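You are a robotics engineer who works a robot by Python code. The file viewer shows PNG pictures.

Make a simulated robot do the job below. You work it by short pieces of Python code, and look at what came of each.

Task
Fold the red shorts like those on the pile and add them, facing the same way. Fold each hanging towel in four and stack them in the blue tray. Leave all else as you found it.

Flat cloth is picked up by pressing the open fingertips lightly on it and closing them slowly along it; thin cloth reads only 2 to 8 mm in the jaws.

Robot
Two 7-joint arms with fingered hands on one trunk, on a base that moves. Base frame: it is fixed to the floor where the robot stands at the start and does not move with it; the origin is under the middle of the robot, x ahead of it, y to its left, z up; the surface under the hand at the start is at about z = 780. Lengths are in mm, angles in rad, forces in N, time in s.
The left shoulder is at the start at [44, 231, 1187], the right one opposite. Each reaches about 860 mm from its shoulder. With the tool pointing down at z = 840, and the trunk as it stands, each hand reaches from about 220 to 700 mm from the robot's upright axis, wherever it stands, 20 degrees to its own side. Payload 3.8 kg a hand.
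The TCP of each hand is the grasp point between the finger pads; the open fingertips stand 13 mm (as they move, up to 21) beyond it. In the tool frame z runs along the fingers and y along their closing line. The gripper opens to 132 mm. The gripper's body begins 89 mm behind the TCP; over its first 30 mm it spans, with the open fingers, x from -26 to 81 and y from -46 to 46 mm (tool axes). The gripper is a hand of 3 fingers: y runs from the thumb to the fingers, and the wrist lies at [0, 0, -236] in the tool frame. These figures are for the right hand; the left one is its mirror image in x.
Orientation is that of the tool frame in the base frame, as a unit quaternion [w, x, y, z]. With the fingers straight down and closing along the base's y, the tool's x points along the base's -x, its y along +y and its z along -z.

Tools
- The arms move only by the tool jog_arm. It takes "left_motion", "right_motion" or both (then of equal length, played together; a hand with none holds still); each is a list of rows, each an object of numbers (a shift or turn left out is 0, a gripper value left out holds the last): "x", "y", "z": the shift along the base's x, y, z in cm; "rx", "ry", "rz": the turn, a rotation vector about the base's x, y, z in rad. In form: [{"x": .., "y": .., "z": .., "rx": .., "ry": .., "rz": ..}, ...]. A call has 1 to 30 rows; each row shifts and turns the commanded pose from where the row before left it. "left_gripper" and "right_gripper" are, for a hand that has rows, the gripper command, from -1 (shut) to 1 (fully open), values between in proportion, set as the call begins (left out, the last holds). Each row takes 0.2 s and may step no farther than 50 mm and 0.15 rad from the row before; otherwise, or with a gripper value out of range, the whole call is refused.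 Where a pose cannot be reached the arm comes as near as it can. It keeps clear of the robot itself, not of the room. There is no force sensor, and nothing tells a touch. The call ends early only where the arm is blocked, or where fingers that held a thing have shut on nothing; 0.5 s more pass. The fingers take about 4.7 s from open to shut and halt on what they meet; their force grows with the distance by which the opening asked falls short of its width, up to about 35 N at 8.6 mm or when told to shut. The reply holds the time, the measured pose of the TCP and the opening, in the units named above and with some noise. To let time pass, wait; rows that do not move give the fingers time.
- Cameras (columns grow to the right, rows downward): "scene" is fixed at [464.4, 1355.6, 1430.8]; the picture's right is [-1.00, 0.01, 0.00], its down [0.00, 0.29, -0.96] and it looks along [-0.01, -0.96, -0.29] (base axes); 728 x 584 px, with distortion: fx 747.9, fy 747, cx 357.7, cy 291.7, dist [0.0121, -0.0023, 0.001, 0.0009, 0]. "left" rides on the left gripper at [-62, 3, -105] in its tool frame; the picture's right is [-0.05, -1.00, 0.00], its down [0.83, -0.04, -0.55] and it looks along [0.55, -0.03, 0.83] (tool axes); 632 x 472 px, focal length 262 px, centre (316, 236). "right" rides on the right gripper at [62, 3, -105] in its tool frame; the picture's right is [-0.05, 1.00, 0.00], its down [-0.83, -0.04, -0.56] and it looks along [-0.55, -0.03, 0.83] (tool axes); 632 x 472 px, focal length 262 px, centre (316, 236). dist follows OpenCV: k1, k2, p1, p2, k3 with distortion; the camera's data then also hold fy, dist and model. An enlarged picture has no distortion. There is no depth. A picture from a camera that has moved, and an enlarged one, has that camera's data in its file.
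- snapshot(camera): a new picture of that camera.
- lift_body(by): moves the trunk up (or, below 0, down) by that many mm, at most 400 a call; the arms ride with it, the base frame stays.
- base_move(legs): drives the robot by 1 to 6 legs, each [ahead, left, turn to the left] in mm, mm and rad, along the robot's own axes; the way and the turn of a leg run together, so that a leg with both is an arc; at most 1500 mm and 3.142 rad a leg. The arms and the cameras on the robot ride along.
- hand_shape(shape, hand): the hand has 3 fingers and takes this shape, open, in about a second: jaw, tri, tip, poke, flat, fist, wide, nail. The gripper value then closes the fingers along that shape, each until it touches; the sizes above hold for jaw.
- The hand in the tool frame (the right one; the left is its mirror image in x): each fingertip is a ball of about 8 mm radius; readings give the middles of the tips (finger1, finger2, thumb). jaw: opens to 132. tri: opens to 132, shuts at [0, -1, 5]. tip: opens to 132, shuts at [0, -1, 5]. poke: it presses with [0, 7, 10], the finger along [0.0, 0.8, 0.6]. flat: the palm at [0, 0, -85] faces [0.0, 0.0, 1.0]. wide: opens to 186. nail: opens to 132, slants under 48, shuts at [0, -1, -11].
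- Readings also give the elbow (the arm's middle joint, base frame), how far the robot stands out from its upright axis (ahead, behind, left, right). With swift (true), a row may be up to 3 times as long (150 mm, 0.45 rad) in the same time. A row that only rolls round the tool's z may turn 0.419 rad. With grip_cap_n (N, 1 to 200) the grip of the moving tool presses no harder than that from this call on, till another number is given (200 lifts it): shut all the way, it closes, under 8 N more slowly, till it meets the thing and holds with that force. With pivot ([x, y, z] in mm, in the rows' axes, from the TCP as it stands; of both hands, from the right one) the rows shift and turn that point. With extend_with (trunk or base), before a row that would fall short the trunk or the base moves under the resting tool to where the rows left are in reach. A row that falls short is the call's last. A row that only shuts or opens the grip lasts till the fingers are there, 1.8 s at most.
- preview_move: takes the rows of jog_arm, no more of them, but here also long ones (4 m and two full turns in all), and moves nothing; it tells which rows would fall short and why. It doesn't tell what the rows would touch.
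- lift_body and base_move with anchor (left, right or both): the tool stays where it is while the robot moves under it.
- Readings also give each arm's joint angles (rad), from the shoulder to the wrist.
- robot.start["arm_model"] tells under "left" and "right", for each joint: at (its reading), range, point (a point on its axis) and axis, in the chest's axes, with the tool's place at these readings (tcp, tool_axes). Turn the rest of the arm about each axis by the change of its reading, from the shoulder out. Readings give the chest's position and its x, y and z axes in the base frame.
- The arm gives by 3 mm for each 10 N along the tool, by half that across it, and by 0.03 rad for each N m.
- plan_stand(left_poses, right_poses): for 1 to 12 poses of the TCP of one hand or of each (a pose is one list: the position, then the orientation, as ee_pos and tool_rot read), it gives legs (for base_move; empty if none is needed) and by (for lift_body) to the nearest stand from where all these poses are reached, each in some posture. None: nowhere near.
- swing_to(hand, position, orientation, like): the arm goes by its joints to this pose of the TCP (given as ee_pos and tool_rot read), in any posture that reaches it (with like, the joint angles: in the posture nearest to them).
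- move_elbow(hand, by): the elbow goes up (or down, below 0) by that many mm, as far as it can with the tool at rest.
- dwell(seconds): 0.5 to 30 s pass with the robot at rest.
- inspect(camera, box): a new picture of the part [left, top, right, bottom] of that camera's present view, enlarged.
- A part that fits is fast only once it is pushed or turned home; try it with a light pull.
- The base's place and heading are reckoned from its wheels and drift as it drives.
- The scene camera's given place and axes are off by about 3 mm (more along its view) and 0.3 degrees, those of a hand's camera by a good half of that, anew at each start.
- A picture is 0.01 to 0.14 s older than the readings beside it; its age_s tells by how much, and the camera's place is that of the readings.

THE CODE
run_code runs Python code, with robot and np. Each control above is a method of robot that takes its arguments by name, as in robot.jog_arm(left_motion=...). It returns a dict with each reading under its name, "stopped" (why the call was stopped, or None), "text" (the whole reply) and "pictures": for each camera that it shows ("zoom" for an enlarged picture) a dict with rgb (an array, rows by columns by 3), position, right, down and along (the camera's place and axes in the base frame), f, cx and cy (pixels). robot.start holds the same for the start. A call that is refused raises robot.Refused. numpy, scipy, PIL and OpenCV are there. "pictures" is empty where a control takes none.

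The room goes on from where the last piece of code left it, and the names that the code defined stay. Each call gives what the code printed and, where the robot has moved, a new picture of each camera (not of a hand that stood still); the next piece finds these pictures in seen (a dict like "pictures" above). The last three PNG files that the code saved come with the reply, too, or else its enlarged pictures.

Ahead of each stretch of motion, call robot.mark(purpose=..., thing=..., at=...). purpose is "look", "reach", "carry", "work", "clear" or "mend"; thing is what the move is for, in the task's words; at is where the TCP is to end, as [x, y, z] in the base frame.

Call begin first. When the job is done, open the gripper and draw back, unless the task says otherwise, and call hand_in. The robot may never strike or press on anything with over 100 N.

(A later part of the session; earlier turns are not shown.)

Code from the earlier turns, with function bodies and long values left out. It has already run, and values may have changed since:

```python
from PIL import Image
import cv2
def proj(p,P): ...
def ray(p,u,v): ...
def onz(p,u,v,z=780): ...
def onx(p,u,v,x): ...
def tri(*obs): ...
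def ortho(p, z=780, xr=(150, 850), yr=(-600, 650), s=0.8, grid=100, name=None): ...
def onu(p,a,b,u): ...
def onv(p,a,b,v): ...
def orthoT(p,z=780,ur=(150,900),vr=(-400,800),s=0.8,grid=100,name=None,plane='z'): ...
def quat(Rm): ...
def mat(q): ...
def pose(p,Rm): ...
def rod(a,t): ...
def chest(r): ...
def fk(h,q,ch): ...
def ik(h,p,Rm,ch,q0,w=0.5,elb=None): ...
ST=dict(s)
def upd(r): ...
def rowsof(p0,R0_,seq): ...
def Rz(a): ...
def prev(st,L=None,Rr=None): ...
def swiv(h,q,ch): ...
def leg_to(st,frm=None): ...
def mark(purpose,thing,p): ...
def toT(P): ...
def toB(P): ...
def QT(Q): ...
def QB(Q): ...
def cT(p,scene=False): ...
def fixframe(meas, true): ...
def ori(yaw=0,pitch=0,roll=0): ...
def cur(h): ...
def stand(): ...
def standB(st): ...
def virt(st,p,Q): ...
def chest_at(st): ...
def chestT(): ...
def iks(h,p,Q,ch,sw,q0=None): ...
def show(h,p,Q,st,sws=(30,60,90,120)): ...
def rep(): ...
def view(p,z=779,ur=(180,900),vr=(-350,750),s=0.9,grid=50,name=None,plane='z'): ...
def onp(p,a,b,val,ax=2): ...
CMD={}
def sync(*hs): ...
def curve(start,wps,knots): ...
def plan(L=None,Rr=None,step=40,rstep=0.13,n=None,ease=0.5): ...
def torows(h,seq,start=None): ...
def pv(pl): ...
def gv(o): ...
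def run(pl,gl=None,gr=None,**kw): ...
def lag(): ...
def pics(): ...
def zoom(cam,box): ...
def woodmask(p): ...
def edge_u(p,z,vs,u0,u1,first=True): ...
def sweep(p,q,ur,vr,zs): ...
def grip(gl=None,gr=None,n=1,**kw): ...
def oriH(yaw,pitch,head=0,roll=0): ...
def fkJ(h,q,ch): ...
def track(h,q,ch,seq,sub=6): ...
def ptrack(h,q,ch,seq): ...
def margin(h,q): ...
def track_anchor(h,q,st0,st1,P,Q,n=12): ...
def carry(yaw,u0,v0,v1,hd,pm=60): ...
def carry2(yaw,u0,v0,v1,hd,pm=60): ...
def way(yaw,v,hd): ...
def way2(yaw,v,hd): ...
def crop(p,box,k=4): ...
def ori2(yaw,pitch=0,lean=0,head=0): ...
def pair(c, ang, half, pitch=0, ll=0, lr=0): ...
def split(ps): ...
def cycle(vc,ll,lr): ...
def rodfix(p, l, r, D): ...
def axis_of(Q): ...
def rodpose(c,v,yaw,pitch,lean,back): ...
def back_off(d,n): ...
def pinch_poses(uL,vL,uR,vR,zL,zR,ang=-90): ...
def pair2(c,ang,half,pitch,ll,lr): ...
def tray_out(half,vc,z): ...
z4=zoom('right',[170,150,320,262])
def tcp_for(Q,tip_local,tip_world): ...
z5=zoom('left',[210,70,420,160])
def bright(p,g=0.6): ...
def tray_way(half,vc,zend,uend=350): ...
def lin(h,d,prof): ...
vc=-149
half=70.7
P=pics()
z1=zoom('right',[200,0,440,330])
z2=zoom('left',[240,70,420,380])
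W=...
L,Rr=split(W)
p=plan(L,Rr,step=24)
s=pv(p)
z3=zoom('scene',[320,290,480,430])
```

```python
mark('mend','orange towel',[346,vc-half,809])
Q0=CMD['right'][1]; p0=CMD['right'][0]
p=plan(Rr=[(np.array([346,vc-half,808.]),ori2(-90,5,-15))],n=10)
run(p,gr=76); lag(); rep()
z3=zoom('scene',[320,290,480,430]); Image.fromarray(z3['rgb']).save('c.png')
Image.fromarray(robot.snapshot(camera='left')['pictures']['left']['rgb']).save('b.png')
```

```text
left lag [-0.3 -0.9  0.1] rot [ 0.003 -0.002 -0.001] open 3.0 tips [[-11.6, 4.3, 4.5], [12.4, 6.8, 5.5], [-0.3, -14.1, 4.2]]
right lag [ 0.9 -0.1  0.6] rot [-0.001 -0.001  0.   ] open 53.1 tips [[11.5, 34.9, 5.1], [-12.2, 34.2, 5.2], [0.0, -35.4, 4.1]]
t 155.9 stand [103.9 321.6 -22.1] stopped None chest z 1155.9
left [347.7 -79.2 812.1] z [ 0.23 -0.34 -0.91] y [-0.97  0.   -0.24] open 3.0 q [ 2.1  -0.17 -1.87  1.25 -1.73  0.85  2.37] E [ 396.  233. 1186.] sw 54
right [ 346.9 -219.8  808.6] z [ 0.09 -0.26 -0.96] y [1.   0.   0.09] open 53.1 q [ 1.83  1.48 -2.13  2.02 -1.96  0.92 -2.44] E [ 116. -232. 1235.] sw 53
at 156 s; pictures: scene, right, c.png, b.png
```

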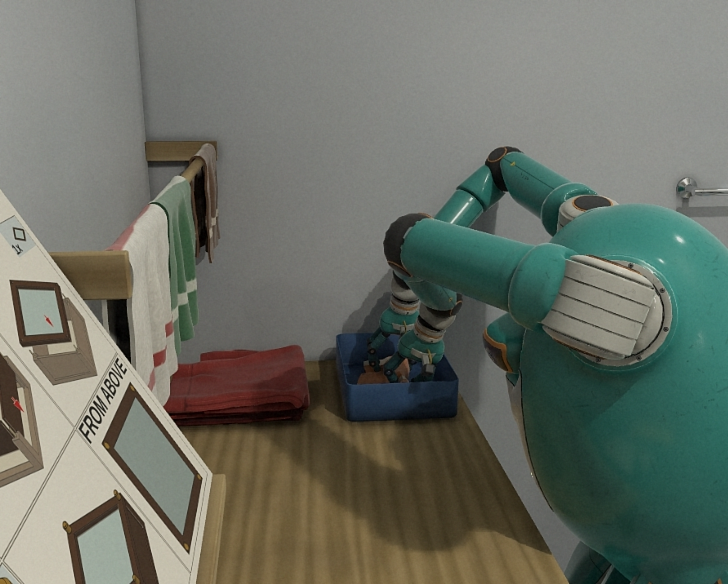

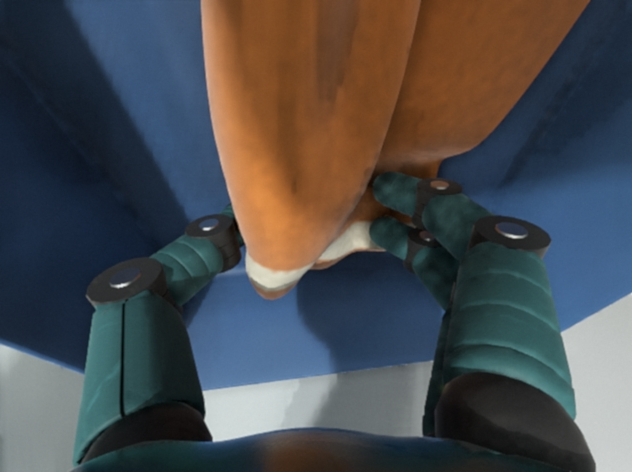

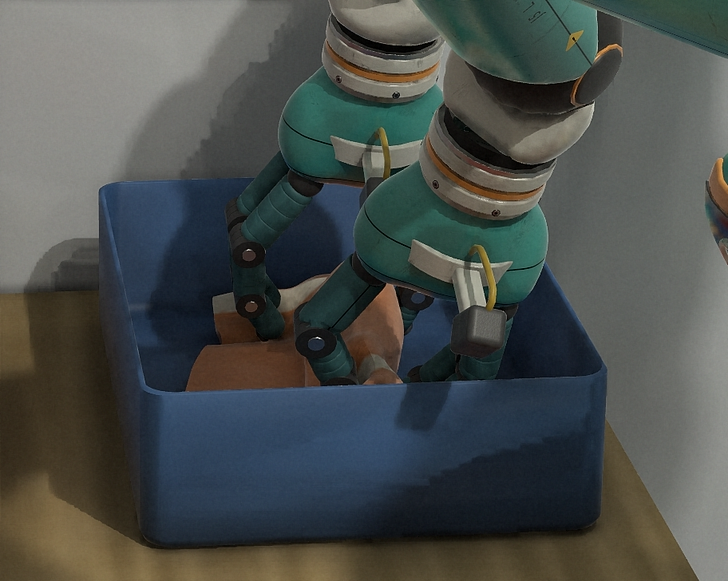

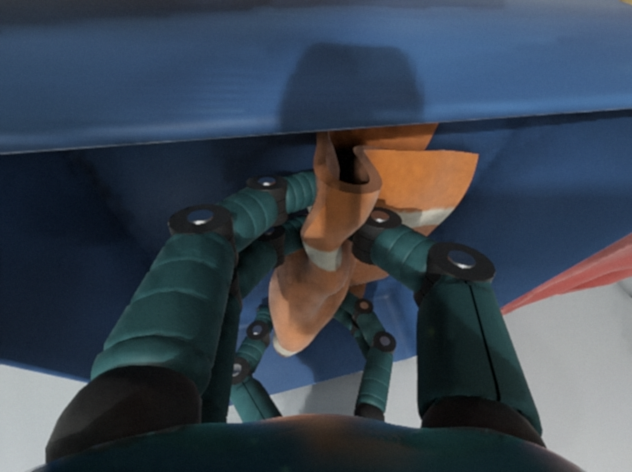

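```python
mark('clear','orange towel',[344,vc+half,814])
p=plan(L=[(np.array([344,vc+half,815.]),ori2(90,6,-20))],Rr=[(np.array([346,vc-half,810.]),ori2(-90,4,-15))],n=9)
run(p,gl=60,gr=84); lag(); rep()
z3=zoom('scene',[320,290,480,430]); Image.fromarray(z3['rgb']).save('c.png')
```

```text
left lag [ 0.3 -0.6 -0.7] rot [ 0.003 -0.003 -0.   ] open 61.1 tips [[-11.7, 39.4, 5.6], [12.0, 39.4, 5.3], [0.4, -38.8, 2.8]]
right lag [ 0.5 -0.3 -0.4] rot [-0.    -0.001  0.002] open 84.2 tips [[11.1, 50.1, 6.6], [-12.8, 48.3, 5.3], [-0.4, -51.2, 4.9]]
t 157.9 stand [103.8 321.6 -22.1] stopped None chest z 1155.9
left [344.3 -78.9 814.3] z [ 0.1  -0.34 -0.94] y [-0.99  0.   -0.11] open 61.1 q [ 2.04 -0.1  -1.81  1.24 -1.64  0.82  2.25] E [ 417.  246. 1177.] sw 60
right [ 346.5 -220.   809.6] z [ 0.07 -0.26 -0.96] y [1.   0.   0.07] open 84.2 q [ 1.84  1.47 -2.13  2.01 -1.94  0.93 -2.46] E [ 118. -231. 1235.] sw 53
at 158 s; pictures: scene, right, left, c.png
```

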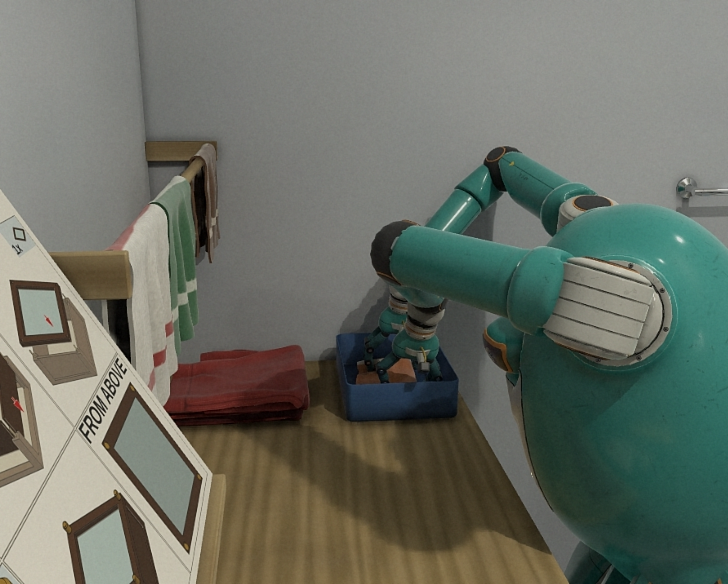

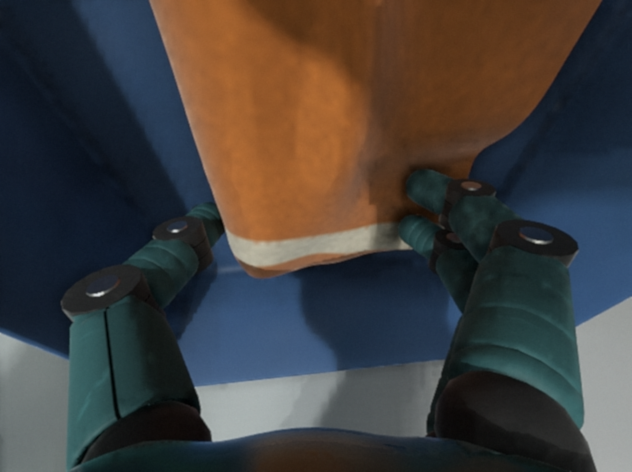

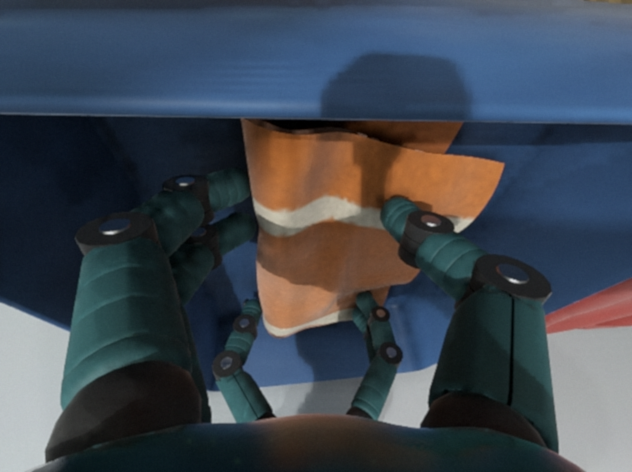

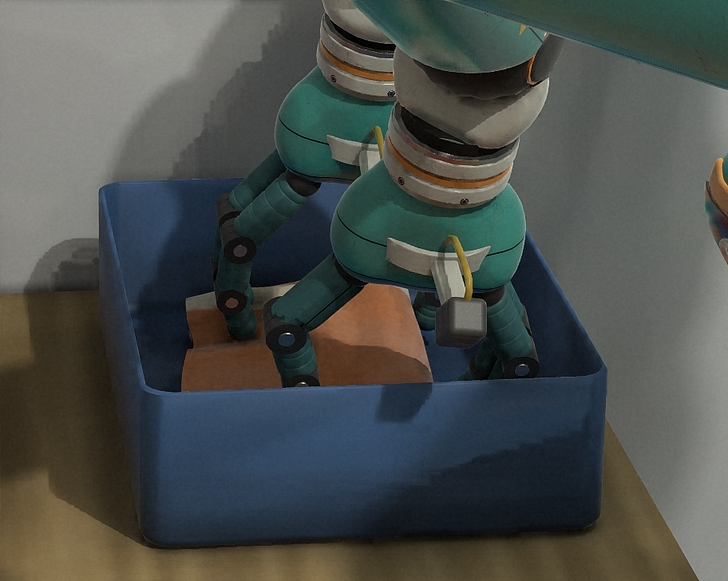

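```python
mark('clear','orange towel',[365,-50,935])
L=[(np.array([333,-77,824.]),ori2(90,4,-20)),(np.array([336,-72,870.]),ori2(90,6,-19)),(np.array([365,-50,935.]),ori2(90,8,-17))]
Rr=[(np.array([339,-219,824.]),ori2(-90,3,-15)),(np.array([338,-214,870.]),ori2(-90,6,-15)),(np.array([365,-196,935.]),ori2(-90,8,-13))]
p=plan(L,Rr,step=24); s=pv(p); print(s)
if 'every row' in s: run(p)
rep(); P=pics()
a=view(P['left'],z=795,ur=(200,520),vr=(-330,30),s=1.8); b=view(P['right'],z=795,ur=(200,520),vr=(-330,30),s=1.8)
Image.fromarray(np.hstack([a,b])).save('b.png')
z2=zoom('left',[200,100,480,340]); Image.fromarray(z2['rgb']).save('a.png')
z3=zoom('scene',[320,310,480,430]); Image.fromarray(z3['rgb']).save('c.png')
```

```text
6 rows: every row is in reach
t 159.6 stand [103.8 321.6 -22.1] stopped None chest z 1156.6
left [365.1 -50.7 935.2] z [ 0.13 -0.29 -0.95] y [-0.99 -0.   -0.13] open 61.1 q [ 2.22  0.11 -1.65  1.43 -1.49  1.    2.18] E [ 441.  279. 1260.] sw 59
right [ 365.2 -196.4  934.8] z [ 0.14 -0.23 -0.96] y [0.99 0.   0.14] open 84.2 q [ 2.09  1.64 -2.02  2.12 -1.7   1.14 -2.6 ] E [  68. -225. 1275.] sw 65
at 160 s; pictures: scene, right, left, b.png, a.png, c.png
```

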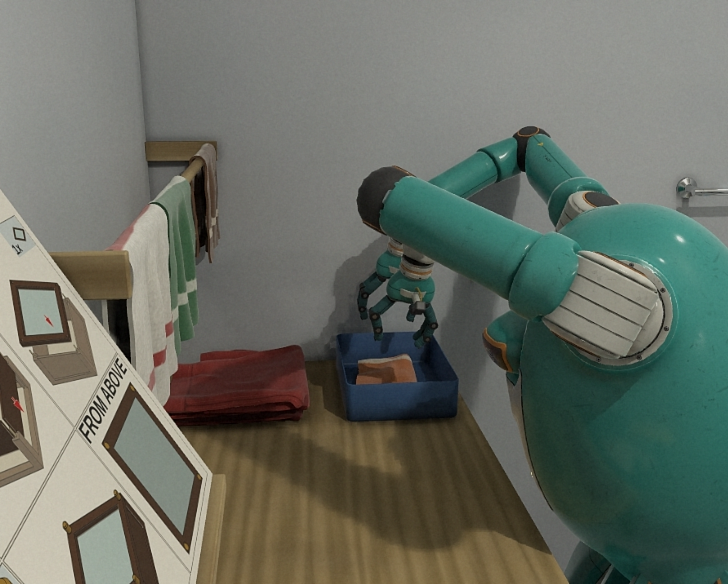

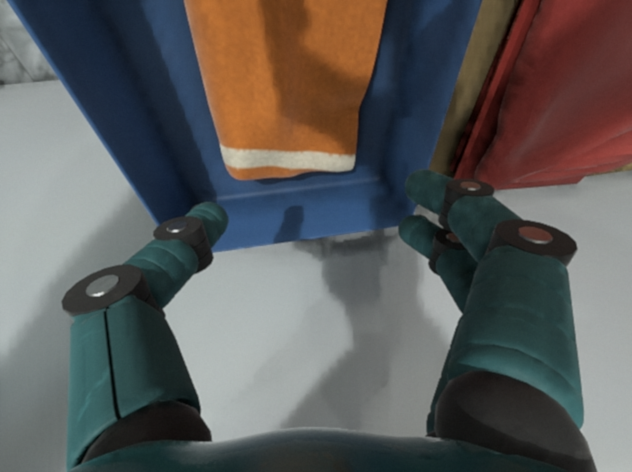

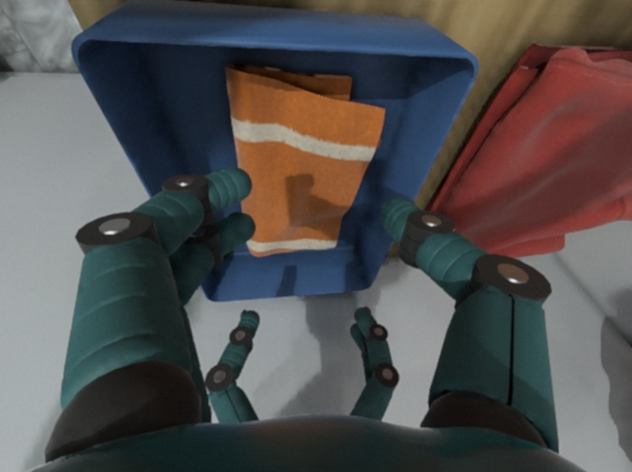

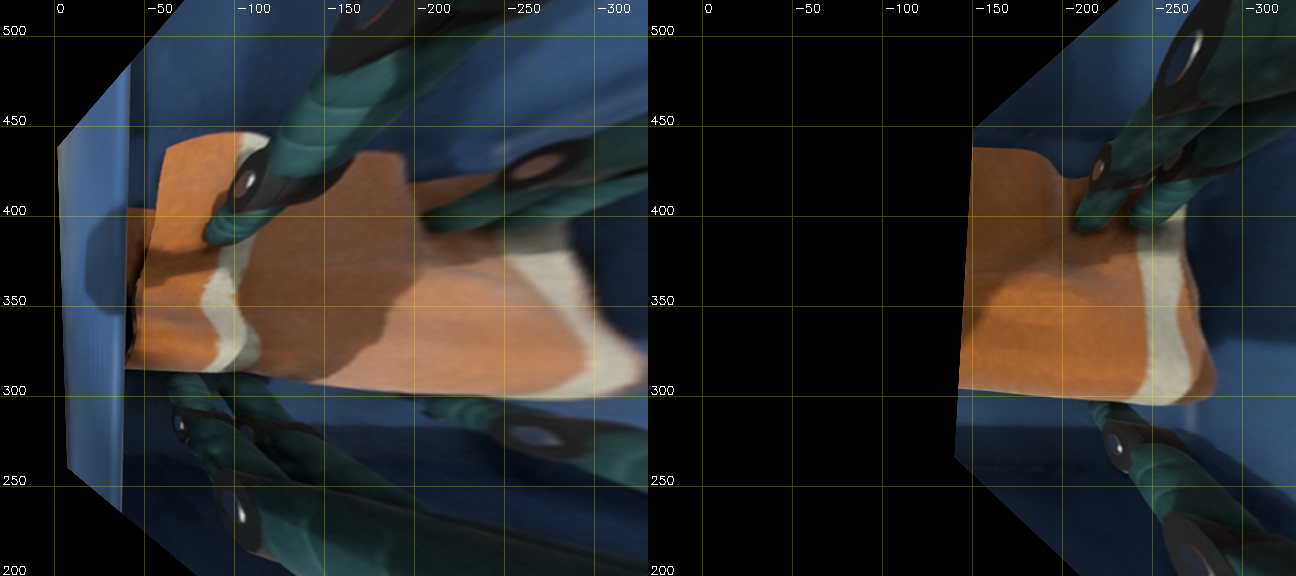

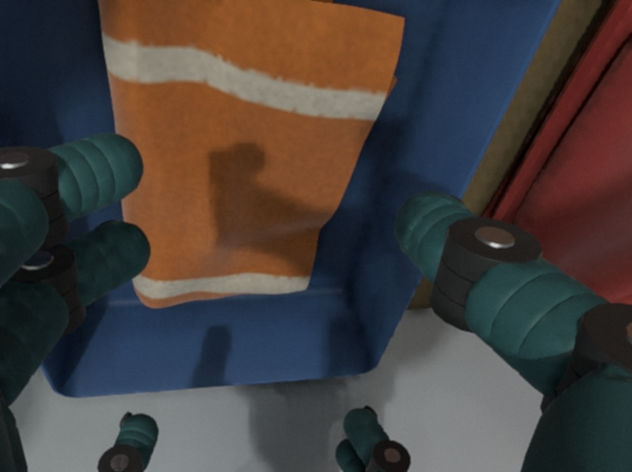

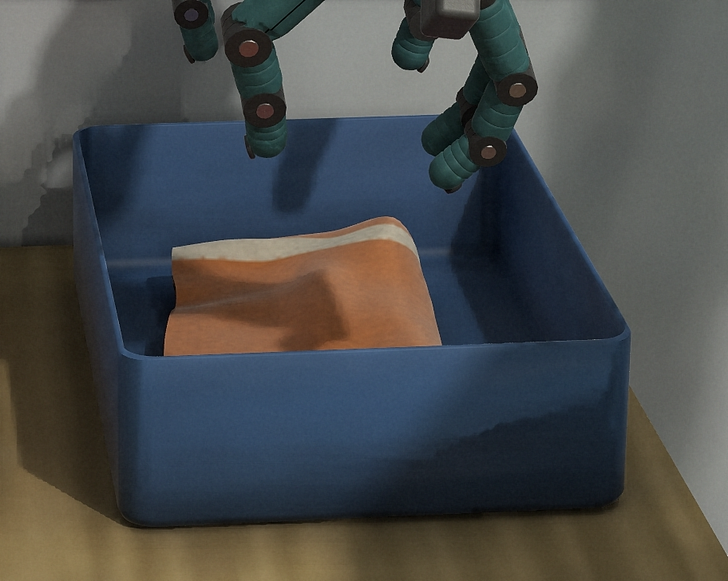

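```python
def now(*cams):
    return {c:cT(robot.snapshot(camera=c)['pictures'][c],c=='scene') for c in cams}
P=pics()
a=view(P['left'],z=792,ur=(200,520),vr=(-330,30),s=1.8); b=view(P['right'],z=792,ur=(200,520),vr=(-330,30),s=1.8)
Image.fromarray(np.hstack([a,b])).save('b.png')
z2=zoom('left',[210,40,410,190]); Image.fromarray(z2['rgb']).save('a.png')
for n,x,y,z in(('top corner',385,108,790),('bottom corner',352,76,785),('fold left',226,68,797)): print(n,onp(P['left'],x,y,z).round())
```

```text
top corner [445. -66. 790.]
bottom corner [412. -42. 785.]
fold left [315. -34. 797.]
at 160 s; pictures: b.png, a.png
```

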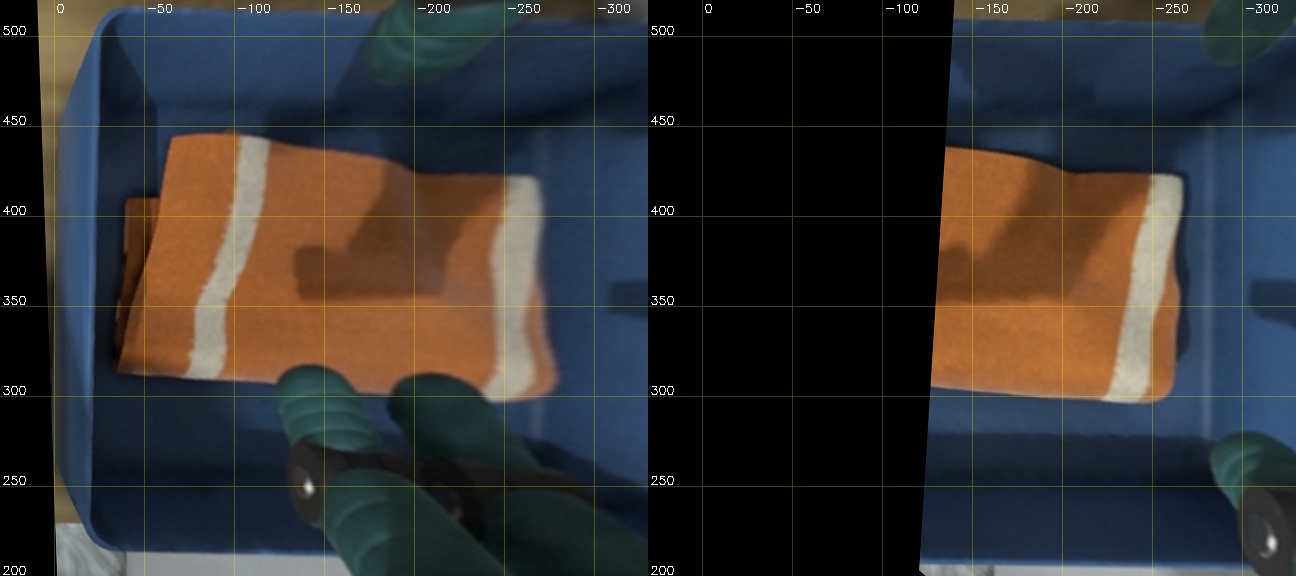

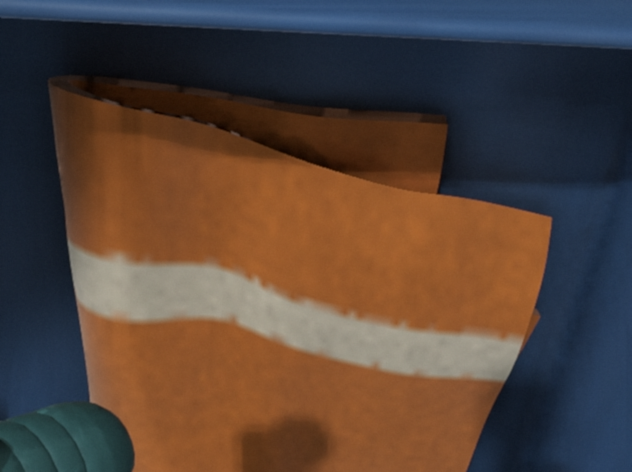

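```python
def camat(h,p,Q):
    c=P[h]; p0,Q0=cur(h); D=Q@Q0.T
    d=dict(c); d['position']=np.array(p,float)+D@(c['position']-p0)
    for k in('right','down','along'): d[k]=D@c[k]
    return d
c1=camat('left',[347.7,-79.2,812.1],ori2(90,14,-20))
print('before release: top',onp(c1,478,155,791).round(),'bottom edge',onp(c1,437,125,785).round(),onp(c1,427,150,785).round())
c2=camat('left',[344.3,-78.9,814.3],ori2(90,6,-20))
print('after release: top',onp(c2,503,163,791).round(),'bottom edge',onp(c2,462,124,785).round(),onp(c2,449,152,785).round())
print('now', onp(P['left'],385,108,791).round(), onp(P['left'],352,76,785).round())
for n,x,y in(('top outer',551,217),('top inner',540,316),('bottom outer',447,122),('apex',50,80)): print(n,onp(z2,x,y,{'top outer':791,'top inner':787,'bottom outer':785,'apex':795}[n]).round())
z4=zoom('right',[200,90,400,240]); Image.fromarray(bright(z4['rgb'])).save('a.png')
z5=zoom('left',[200,50,320,140]); Image.fromarray(bright(z5['rgb'])).save('b.png')
```

```text
before release: top [441. -69. 791.] bottom edge [412. -52. 785.] [413. -66. 785.]
after release: top [441. -65. 791.] bottom edge [412. -48. 785.] [413. -63. 785.]
now [444. -65. 791.] [412. -42. 785.]
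top outer [444. -66. 791.]
top inner [451. -99. 787.]
bottom outer [412. -44. 785.]
apex [315. -33. 795.]
Traceback (most recent call last):
  File "code107", line 12, in <module>
    z4=zoom('right',[200,90,400,240]); Image.fromarray(bright(z4['rgb'])).save('a.png')
                                                       ~~~~~~^^^^^^^^^^^
  File "code88", line 3, in bright
    def bright(p,g=0.6): return np.clip(255*(p['rgb']/255.)**g,0,255).astype(np.uint8)
                                             ~^^^^^^^
IndexError: only integers, slices (`:`), ellipsis (`...`), numpy.newaxis (`None`) and integer or boolean arrays are valid indices
at 160 s; pictures: 349_zoom.png
```

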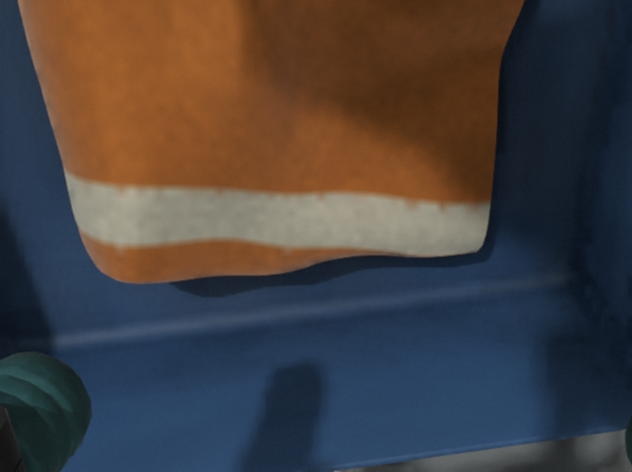

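```python
z6=zoom('scene',[100,130,260,410]); Image.fromarray(z6['rgb']).save('a.png')
st=tuple(stand())
def tryp(st,vL,vR,pitch,ll,lr):
    out=[]
    for h,v,yaw,lean in(('left',vL,90,ll),('right',vR,-90,lr)):
        a=rodpose((735,1268),v,yaw,pitch,lean,75); b=rodpose((735,1268),v,yaw,pitch,lean,0)
        mid=(np.array([560,v-40,1250.]),ori2(yaw,pitch,lean))
        s=prev(st,**{'L' if h=='left' else 'Rr':[mid,a,b]}); out.append(h+': '+s[:230])
    return out
for pitch in(20,28,34,39):
    for ll,lr in((-8,0),(-10,10)):
        print(pitch,ll,lr,*tryp(st,380,222,pitch,ll,lr),sep='\n   ')
```

```text
20
   -8
   0
   left: every row is in reach
   right: right hand would fall short: row 2, 3 (row 2: the arm is stretched; short by 76.0 mm and 0.0 rad; no clear posture reaches the last pose from here; it does with the base 141.0 mm ahead and 141.0 to the left; it does with the tool 
20
   -10
   10
   left: every row is in reach
   right: right hand would fall short: row 2, 3 (row 2: the arm is stretched; short by 66.0 mm and 0.0 rad; no clear posture reaches the last pose from here; it does with the base 141.0 mm ahead and 141.0 to the left; it does with the tool 
28
   -8
   0
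   left: every row is in reach
   right: right hand would fall short: row 2, 3 (row 2: the arm is stretched; short by 34.0 mm and 0.0 rad; no clear posture reaches the last pose from here; it does with the base 71.0 mm ahead and 71.0 to the left; it does with the tool tu
28
   -10
   10
   left: every row is in reach
   right: right hand would fall short: row 2, 3 (row 2: the arm is stretched; short by 24.0 mm and 0.0 rad; no clear posture reaches the last pose from here; it does with the base 100.0 mm ahead and 0.0 to the left; it does with the tool tu
34
   -8
   0
   left: every row is in reach
   right: right hand would fall short: row 3 (row 3: the arm is stretched; short by 56.0 mm and 0.0 rad; no clear posture reaches the last pose from here; it does with the base 100.0 mm ahead and 0.0 to the left; it does with the tool turne
34
   -10
   10
   left: every row is in reach
   right: every row is in reach
39
   -8
   0
   left: every row is in reach
   right: right hand would fall short: row 1, 2 (row 1: the arm would meet the other arm; short by 281.0 mm and 0.314 rad; another posture of the arm reaches the last pose; with extend_with the robot looks for a place from which the rows ar
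39
   -10
   10
   left: every row is in reach
   right: every row is in reach
at 160 s; pictures: scene, a.png
```

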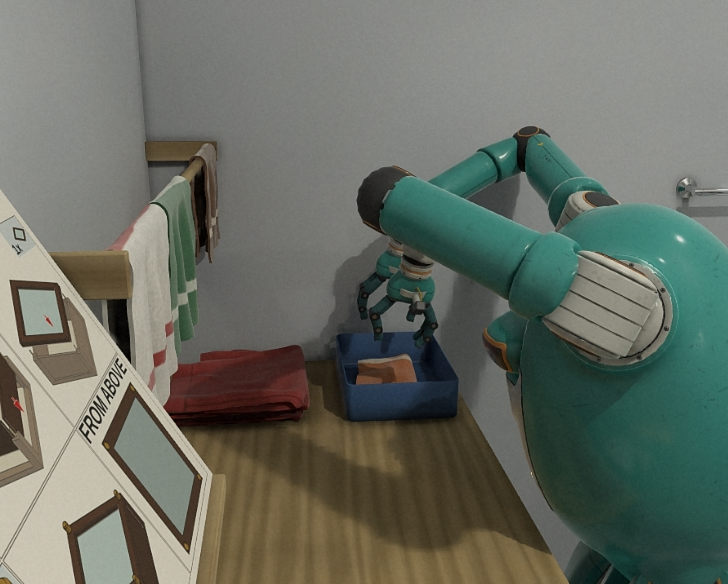

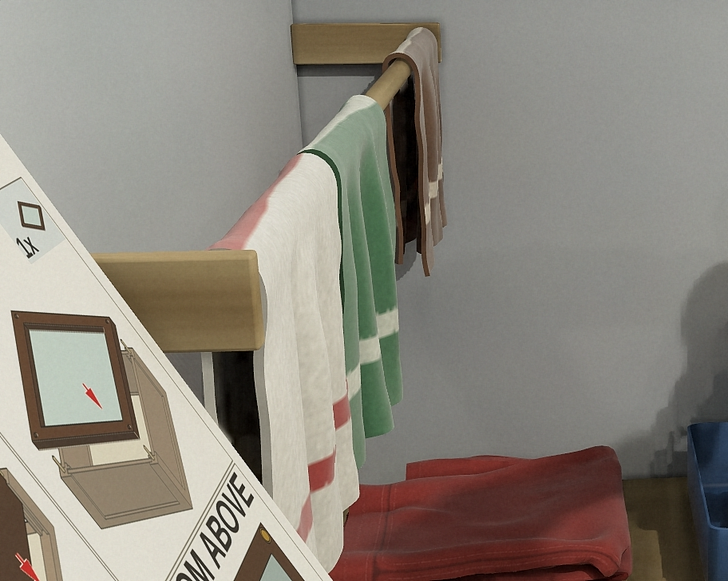

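```python
PIT=38; LL,LR=-6,8
ROD=np.array([735.,1268.])
preL=rodpose(ROD,380,90,PIT,LL,75); preR=rodpose(ROD,220,-90,PIT,LR,75)
L=[(np.array([450,110,1050.]),ori2(90,16,-13)),(np.array([560,290,1220.]),ori2(90,30,-9)),(np.array([632,372,1315.]),ori2(90,37,-6)),preL]
Rr=[(np.array([450,-45,1050.]),ori2(-90,16,-7)),(np.array([560,125,1220.]),ori2(-90,30,2)),(np.array([632,198,1315.]),ori2(-90,37,7)),preR]
p=plan(L,Rr,step=42); print(pv(p))
for h in('left','right'): ptrack(h,ST[h+'_joint angles'],chestT(),p[h])
```

```text
17 rows: every row is in reach
l [374. -33. 946.] err 0 [ 2.24  0.17 -1.65  1.51 -1.49  1.01  2.2 ] E [ 450.  292. 1274.] W [ 339.   35. 1170.] sw 58
l [387.  -7. 963.] err 0 [ 2.27  0.26 -1.65  1.62 -1.49  1.03  2.22] E [ 461.  313. 1293.] W [ 347.   58. 1187.] sw 57
l [404.  27. 987.] err 0 [ 2.31  0.37 -1.65  1.74 -1.48  1.06  2.22] E [ 473.  343. 1315.] W [ 358.   88. 1210.] sw 56
l [ 422.   60. 1011.] err 0 [ 2.34  0.49 -1.65  1.84 -1.46  1.09  2.2 ] E [ 482.  376. 1336.] W [ 369.  118. 1233.] sw 56
l [ 440.   92. 1036.] err 0 [ 2.38  0.6  -1.64  1.92 -1.44  1.13  2.17] E [ 487.  410. 1353.] W [ 380.  147. 1257.] sw 56
l [ 458.  124. 1061.] err 0 [ 2.41  0.71 -1.64  1.99 -1.41  1.17  2.12] E [ 489.  445. 1367.] W [ 390.  176. 1282.] sw 56
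l [ 475.  155. 1088.] err 0 [ 2.45  0.82 -1.63  2.05 -1.39  1.22  2.07] E [ 487.  480. 1380.] W [ 399.  204. 1306.] sw 57
l [ 493.  185. 1116.] err 0 [ 2.48  0.93 -1.62  2.08 -1.36  1.27  2.  ] E [ 483.  515. 1388.] W [ 407.  232. 1331.] sw 58
l [ 510.  215. 1144.] err 0 [ 2.52  1.03 -1.62  2.1  -1.34  1.33  1.91] E [ 476.  550. 1393.] W [ 416.  259. 1356.] sw 59
l [ 528.  244. 1173.] err 0 [ 2.56  1.13 -1.61  2.1  -1.32  1.39  1.82] E [ 468.  581. 1395.] W [ 426.  285. 1381.] sw 62
l [ 547.  272. 1201.] err 0 [ 2.59  1.22 -1.61  2.08 -1.31  1.46  1.72] E [ 460.  609. 1394.] W [ 436.  311. 1406.] sw 64
l [ 567.  300. 1231.] err 0 [ 2.62  1.29 -1.6   2.04 -1.32  1.52  1.61] E [ 451.  632. 1391.] W [ 448.  335. 1431.] sw 68
l [ 586.  328. 1265.] err 0 [ 2.65  1.35 -1.6   1.98 -1.32  1.59  1.49] E [ 443.  650. 1389.] W [ 459.  360. 1461.] sw 72
l [ 608.  354. 1297.] err 0 [ 2.68  1.39 -1.6   1.89 -1.35  1.64  1.37] E [ 437.  661. 1387.] W [ 473.  382. 1489.] sw 76
l [ 635.  374. 1316.] err 0 [ 2.68  1.4  -1.6   1.81 -1.4   1.66  1.26] E [ 436.  666. 1385.] W [ 494.  398. 1504.] sw 80
l [ 665.  383. 1324.] err 0 [ 2.65  1.4  -1.62  1.72 -1.43  1.64  1.17] E [ 440.  665. 1381.] W [ 522.  408. 1510.] sw 82
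l [ 689.  388. 1327.] err 0 [ 2.63  1.39 -1.63  1.65 -1.45  1.61  1.1 ] E [ 444.  661. 1380.] W [ 544.  412. 1512.] sw 82
r [ 374. -180.  946.] err 0 [ 2.12  1.61 -2.    2.14 -1.67  1.16 -2.57] E [  75. -223. 1280.] W [ 338. -129. 1174.] sw 66
r [ 387. -155.  963.] err 0 [ 2.15  1.58 -1.97  2.16 -1.63  1.18 -2.52] E [  86. -220. 1287.] W [ 346. -108. 1191.] sw 67
r [ 404. -124.  987.] err 0 [ 2.2   1.52 -1.93  2.17 -1.58  1.2  -2.45] E [ 102. -214. 1298.] W [ 357.  -82. 1214.] sw 67
r [ 422.  -92. 1011.] err 0 [ 2.25  1.46 -1.88  2.17 -1.52  1.22 -2.4 ] E [ 120. -206. 1309.] W [ 368.  -56. 1238.] sw 67
r [ 440.  -62. 1036.] err 0 [ 2.29  1.4  -1.84  2.14 -1.46  1.23 -2.35] E [ 137. -196. 1322.] W [ 379.  -30. 1262.] sw 67
r [ 458.  -32. 1061.] err 0 [ 2.33  1.33 -1.79  2.11 -1.41  1.23 -2.31] E [ 154. -184. 1334.] W [ 389.   -6. 1286.] sw 67
r [ 475.   -3. 1088.] err 0 [ 2.37  1.27 -1.75  2.07 -1.37  1.23 -2.28] E [ 168. -171. 1346.] W [ 397.   17. 1310.] sw 66
r [ 493.   26. 1116.] err 0 [ 2.4   1.2  -1.71  2.01 -1.33  1.23 -2.25] E [ 182. -156. 1358.] W [ 406.   40. 1335.] sw 66
r [ 510.   55. 1144.] err 0 [ 2.44  1.14 -1.67  1.94 -1.3   1.23 -2.24] E [ 195. -140. 1369.] W [ 415.   63. 1360.] sw 65
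r [ 528.   82. 1173.] err 0 [ 2.47  1.07 -1.64  1.86 -1.27  1.24 -2.23] E [ 208. -122. 1380.] W [ 424.   84. 1385.] sw 64
r [ 547.  109. 1201.] err 0 [ 2.49  1.   -1.6   1.76 -1.25  1.24 -2.24] E [ 220. -103. 1389.] W [ 434.  104. 1409.] sw 64
r [ 567.  134. 1231.] err 0 [ 2.51  0.92 -1.58  1.65 -1.23  1.24 -2.26] E [ 233.  -83. 1396.] W [ 446.  123. 1434.] sw 63
r [ 586.  160. 1265.] err 0 [ 2.54  0.84 -1.55  1.51 -1.21  1.26 -2.3 ] E [ 245.  -58. 1404.] W [ 458.  143. 1463.] sw 63
r [ 608.  183. 1297.] err 0 [ 2.56  0.75 -1.52  1.35 -1.19  1.28 -2.35] E [ 258.  -31. 1408.] W [ 473.  160. 1489.] sw 63
r [ 635.  199. 1316.] err 0 [ 2.56  0.66 -1.5   1.18 -1.19  1.27 -2.43] E [ 273.   -6. 1406.] W [ 494.  170. 1503.] sw 63
r [ 666.  206. 1324.] err 0 [ 2.54  0.55 -1.5   0.98 -1.18  1.29 -2.53] E [ 291.   22. 1397.] W [ 523.  175. 1509.] sw 64
r [ 689.  210. 1327.] err 0 [ 2.53  0.46 -1.49  0.79 -1.17  1.31 -2.62] E [ 306.   47. 1387.] W [ 545.  177. 1511.] sw 65
at 160 s; pictures: scene
```

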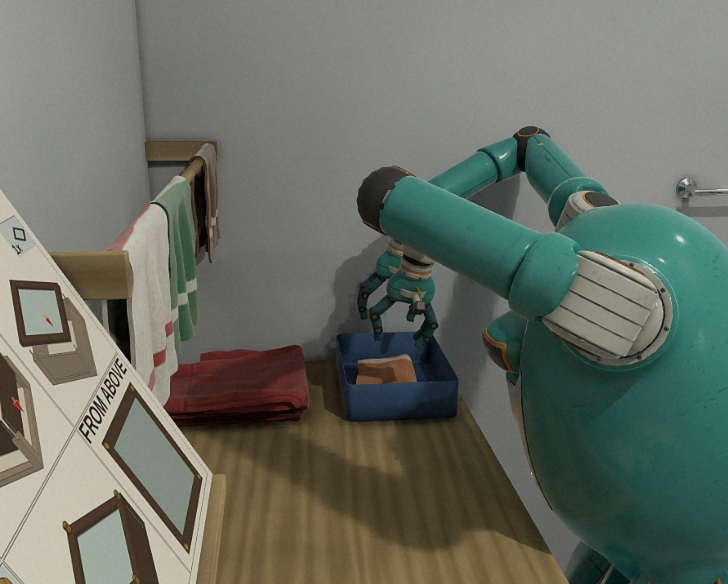

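```python
mark('reach','green towel',preL[0])
run(p,gl=32,gr=32); rep()
P=now('left','right')
Image.fromarray(np.hstack([P['left']['rgb'],P['right']['rgb']])).save('a.png')
z6=zoom('scene',[130,110,290,240]); Image.fromarray(z6['rgb']).save('b.png')
```

```text
t 164.1 stand [103.8 321.6 -22.1] stopped None chest z 1156.3
left [ 689.5  386.9 1325.7] z [ 0.62 -0.11 -0.78] y [-0.79  0.   -0.62] open 32.3 q [ 2.61  1.39 -1.61  1.65 -1.46  1.62  1.1 ] E [ 446.  661. 1377.] sw 83
right [ 689.7  209.  1326.4] z [ 0.61  0.14 -0.78] y [ 0.79 -0.    0.62] open 32.0 q [ 2.52  0.46 -1.47  0.79 -1.19  1.31 -2.62] E [ 307.   46. 1385.] sw 66
at 164 s; pictures: scene, right, left, a.png, b.png
```

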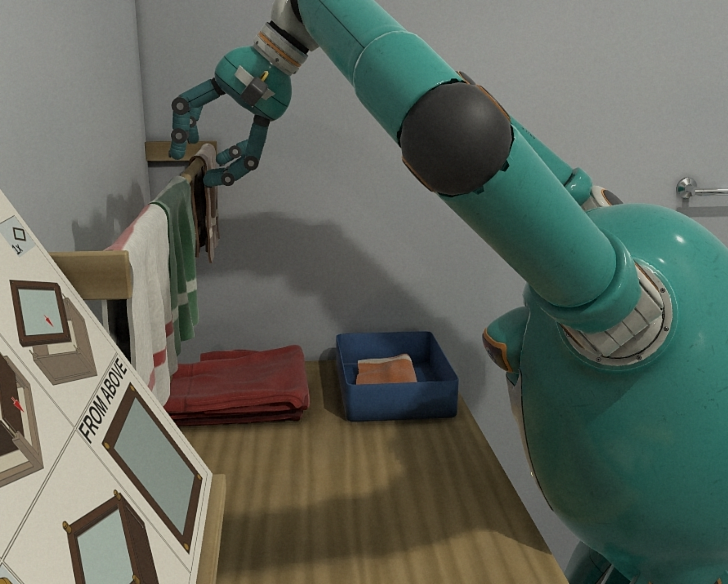

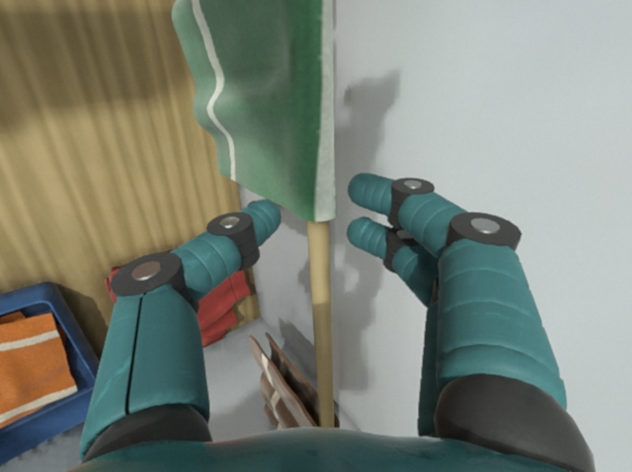

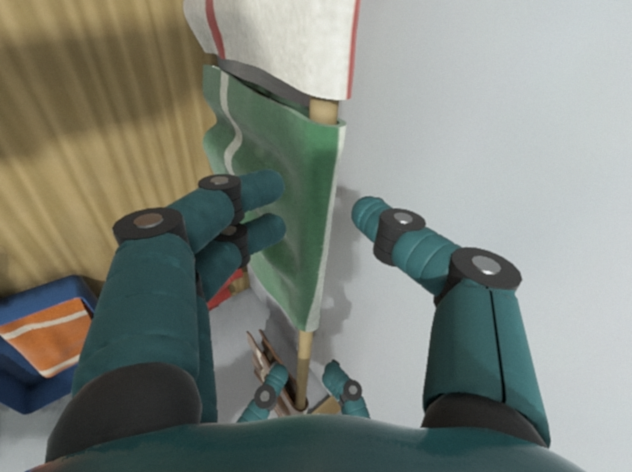

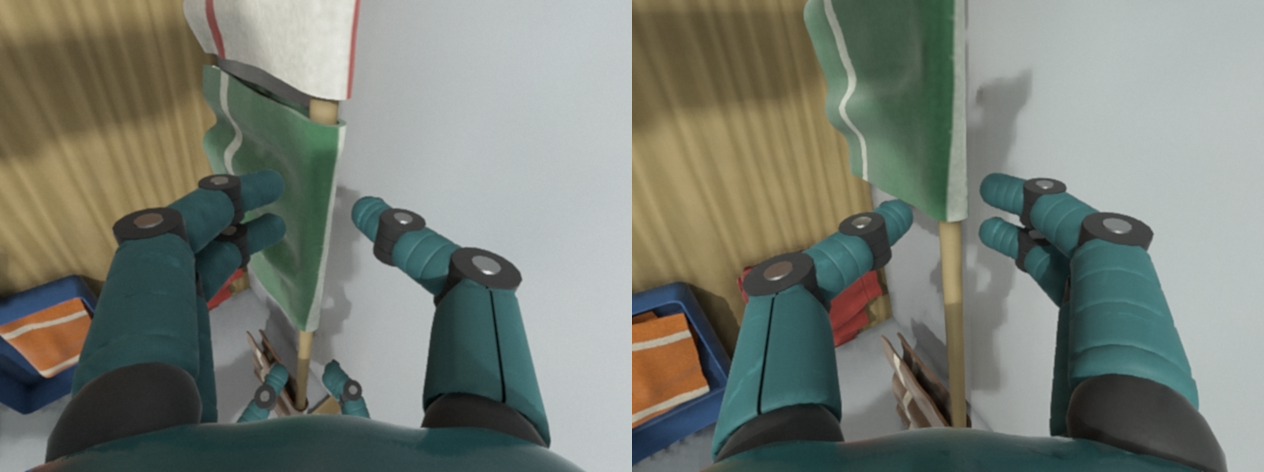

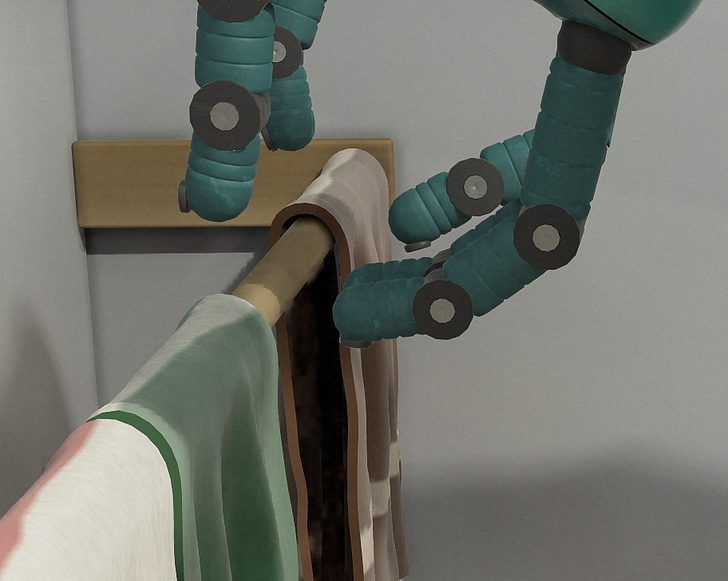

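```python
zl=zoom('left',[275,75,375,150]); zr=zoom('right',[270,185,370,260])
Image.fromarray(np.hstack([zl['rgb'],zr['rgb']])).save('a.png')
zl2=zoom('left',[180,30,280,105]); zr2=zoom('right',[180,130,280,205])
Image.fromarray(np.hstack([zl2['rgb'],zr2['rgb']])).save('b.png')
print(zl['position'],zr['position'])
```

```text
[ 626.125  459.935 1399.9  ] [ 622.144  255.367 1417.   ]
at 164 s; pictures: a.png, b.png
```

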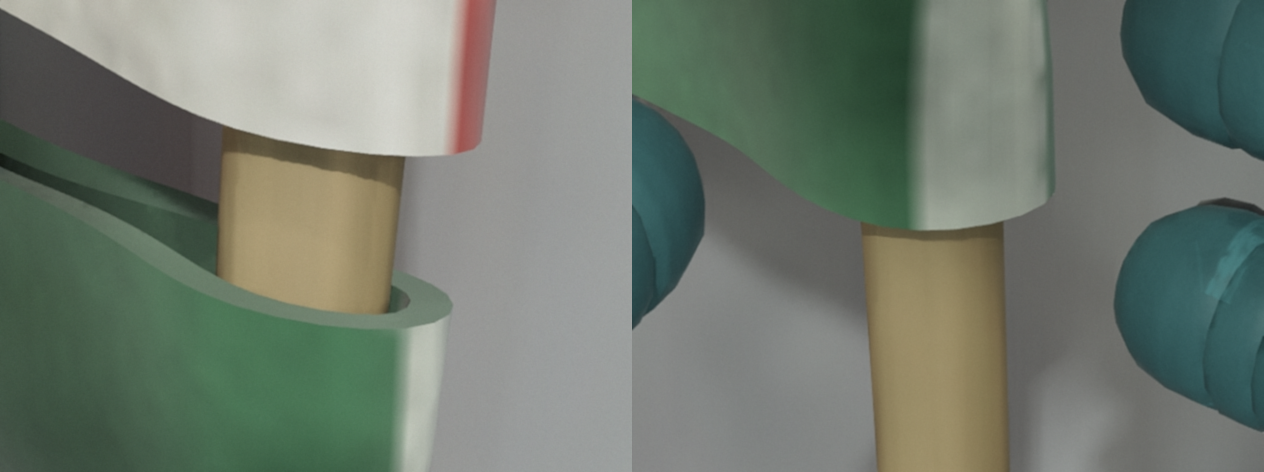

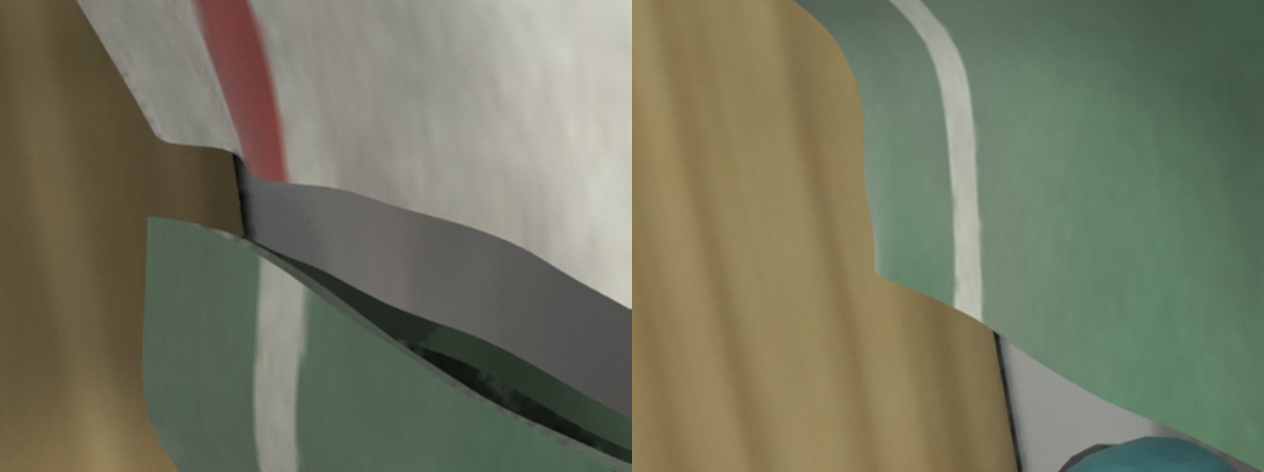

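```python
cl=rodfix(zl,(220,200),(400,200),17); cr=rodfix(zr,(866-632,280),(1005-632,280),17)
print('rod by left',cl.round(1),'by right',cr.round(1))
for D in(16.5,17.5,18): print(D,rodfix(zl,(220,200),(400,200),D).round(1),rodfix(zr,(234,280),(373,280),D).round(1))
def oncyl(p,x,y,c,r):
    d=ray(p,x,y);o=p['position']; dd=d[[0,2]];oo=o[[0,2]]-c
    A=dd@dd;B=2*dd@oo;C=oo@oo-r*r; t=(-B-np.sqrt(max(0,B*B-4*A*C)))/(2*A); return o+t*d
print('green left edge',oncyl(zl,320,324,cl,12).round(1),'white right edge',oncyl(zl,320,149,cl,12).round(1),'green right edge',oncyl(zr,305,230,cr,12).round(1))
def angtop(X,c): return np.degrees(np.arctan2(c[0]-X[0],X[2]-c[1]))
print('stripe front edge, deg to front: left',angtop(oncyl(zl,400,340,cl+[0,1.5],12),cl).round(),'right',angtop(oncyl(zr,283,200,cr,12),cr).round())
# same towel points from both cameras
print('right edge',tri((P['left'],309,331),(P['right'],321,221)))
print('hem corner right',tri((P['right'],218.5,173),(P['left'],240,240)))
print('hem corner left',onp(zl2,148,217,1080).round(),'right',onp(zr2,875-632,271,1080).round())
```

```text
rod by left [ 735.6 1270.8] by right [ 732.3 1269.5]
16.5 [ 732.4 1274.6] [ 729.1 1273.8]
17.5 [ 738.8 1267. ] [ 735.6 1265.1]
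18 [ 742.1 1263.2] [ 738.8 1260.8]
green left edge [ 729.2  411.7 1281. ] white right edge [ 728.3  426.3 1280.3] green right edge [ 725.5  184.1 1279.3]
stripe front edge, deg to front: left -3.0 right 46.0
right edge (array([ 730.141,  182.357, 1276.606]), [0.0, 0.0])
hem corner right (array([ 724.627,  194.714, 1098.398]), [6.5, 6.5])
hem corner left [ 732.  417. 1080.] right [ 723.  191. 1080.]
at 164 s; pictures: none, as the robot has not moved
```

```python
def tipsT(h):
    p,Q=cur(h); return [p+Q@np.array(t) for t in ST[h+'_fingertips']]
def drawtips(z,h,extra=()):
    im=z['rgb'].copy()
    for X in tipsT(h):
        c=proj(z,X[None])[0]; r=8*z['f']/((X-z['position'])@z['along'])
        cv2.circle(im,(int(round(c[0])),int(round(c[1]))),int(round(r)),(255,0,0),1); cv2.circle(im,(int(round(c[0])),int(round(c[1]))),2,(255,0,0),-1)
    for X,col in extra:
        c=proj(z,np.array(X,float)[None])[0]; cv2.circle(im,(int(round(c[0])),int(round(c[1]))),2,col,-1)
    return im
def ring(c,v,r=12,angs=(-45,-30,-15,0,15,30,45,60,90)): return [((c[0]-r*np.sin(np.radians(a)),v,c[1]+r*np.cos(np.radians(a))),(255,255,0) if a else (0,0,255)) for a in angs]
cL=np.array([737.5,1268.6]); cR=np.array([734.6,1266.5])
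zl=zoom('left',[235,130,405,257]); zr=zoom('right',[235,130,405,257])
Image.fromarray(drawtips(zl,'left',ring(cL,377))).save('a.png'); Image.fromarray(drawtips(zr,'right',ring(cR,218))).save('b.png')
print(ST['left_fingertips'],ST['right_fingertips'])
```

```text
[[-11.4, 23.9, 4.8], [11.5, 22.3, 4.6], [0.2, -25.3, 4.2]] [[12.1, 24.8, 4.4], [-11.6, 22.3, 5.6], [0.1, -24.3, 3.7]]
at 164 s; pictures: a.png, b.png
```

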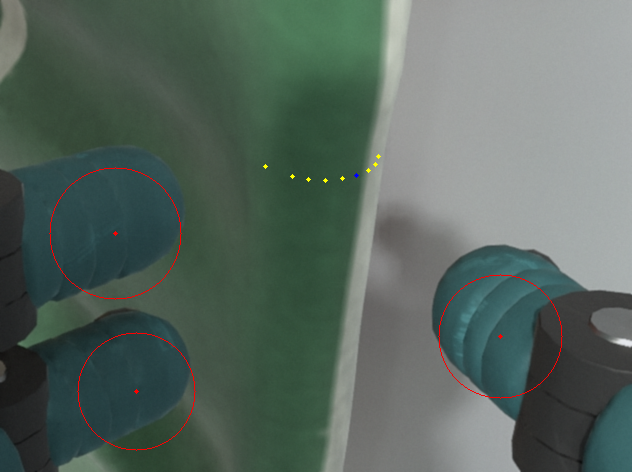

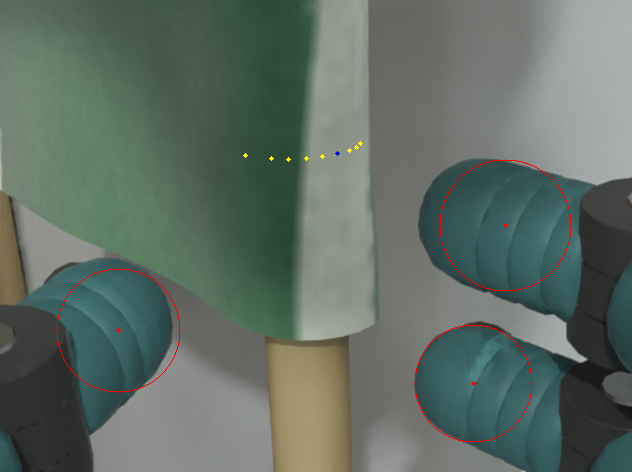

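```python
def wipe(c,v,yaw,pitch,lean,phi0,rho=17.0,off=24.0,tend=3.0):
    Q=ori2(yaw,pitch,lean); pr=np.radians(pitch)
    a=np.array([np.sin(pr),0,-np.cos(pr)]); n=np.array([-np.cos(pr),0,-np.sin(pr)]); C=np.array([c[0],v,c[1]])
    f0=np.radians(phi0); n0=min(rho,20*np.sin(f0)); t0=-20*np.cos(f0)
    pts=[(-55,n0+2),(-36,n0),(t0-9,n0),(t0-2,n0)]
    for t in np.linspace(t0-2,tend,5)[1:]:
        pts.append((t,max(n0,np.sqrt(max(0,rho**2-min(t,0)**2)))))
    return [(C+(t-5)*Q[:,2]/(Q[:,2]@a)+(m-off)*n,Q) for t,m in pts],n
wl,nn=wipe(cL,377,90,PIT,LL,39); wr,_=wipe(cR,218,-90,PIT,LR,61)
for a_,b_ in zip(wl,wr): print(a_[0].round(1),b_[0].round(1))
p={'left':wl,'right':wr}; s=pv(p); print(s)
if 'every row' in s:
    mark('reach','green towel',wl[-1][0]); run(p); lag()
    zl=zoom('left',[215,110,425,267]); zr=zoom('right',[215,110,425,267])
    Image.fromarray(drawtips(zl,'left',ring(cL,395))).save('a.png'); Image.fromarray(drawtips(zr,'right',ring(cR,236))).save('b.png')
```

```text
[ 708.   383.3 1321.7] [ 701.6  209.6 1316.9]
[ 721.3  381.3 1307.9] [ 714.9  212.2 1303.1]
[ 728.3  380.1 1298.9] [ 725.5  214.7 1289.5]
[ 732.6  379.4 1293.4] [ 729.8  215.7 1284. ]
[ 735.8  378.8 1289.3] [ 732.1  216.2 1281.1]
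[ 736.7  378.3 1283.6] [ 734.4  216.7 1278.2]
[ 738.7  377.7 1278.6] [ 736.6  217.2 1275.3]
[ 741.8  377.2 1274.5] [ 738.9  217.7 1272.4]
8 rows: every row is in reach
left lag [-1.  -0.8 -1. ] rot [0.001 0.001 0.002] open 33.3 tips [[-11.9, 25.3, 6.0], [12.6, 25.9, 5.0], [0.2, -25.3, 4.2]]
right lag [-0.2 -0.3  0.1] rot [ 0.003  0.001 -0.   ] open 32.3 tips [[12.1, 24.8, 4.4], [-11.6, 22.3, 5.6], [-0.6, -26.2, 4.0]]
at 166 s; pictures: scene, right, left, a.png, b.png
```

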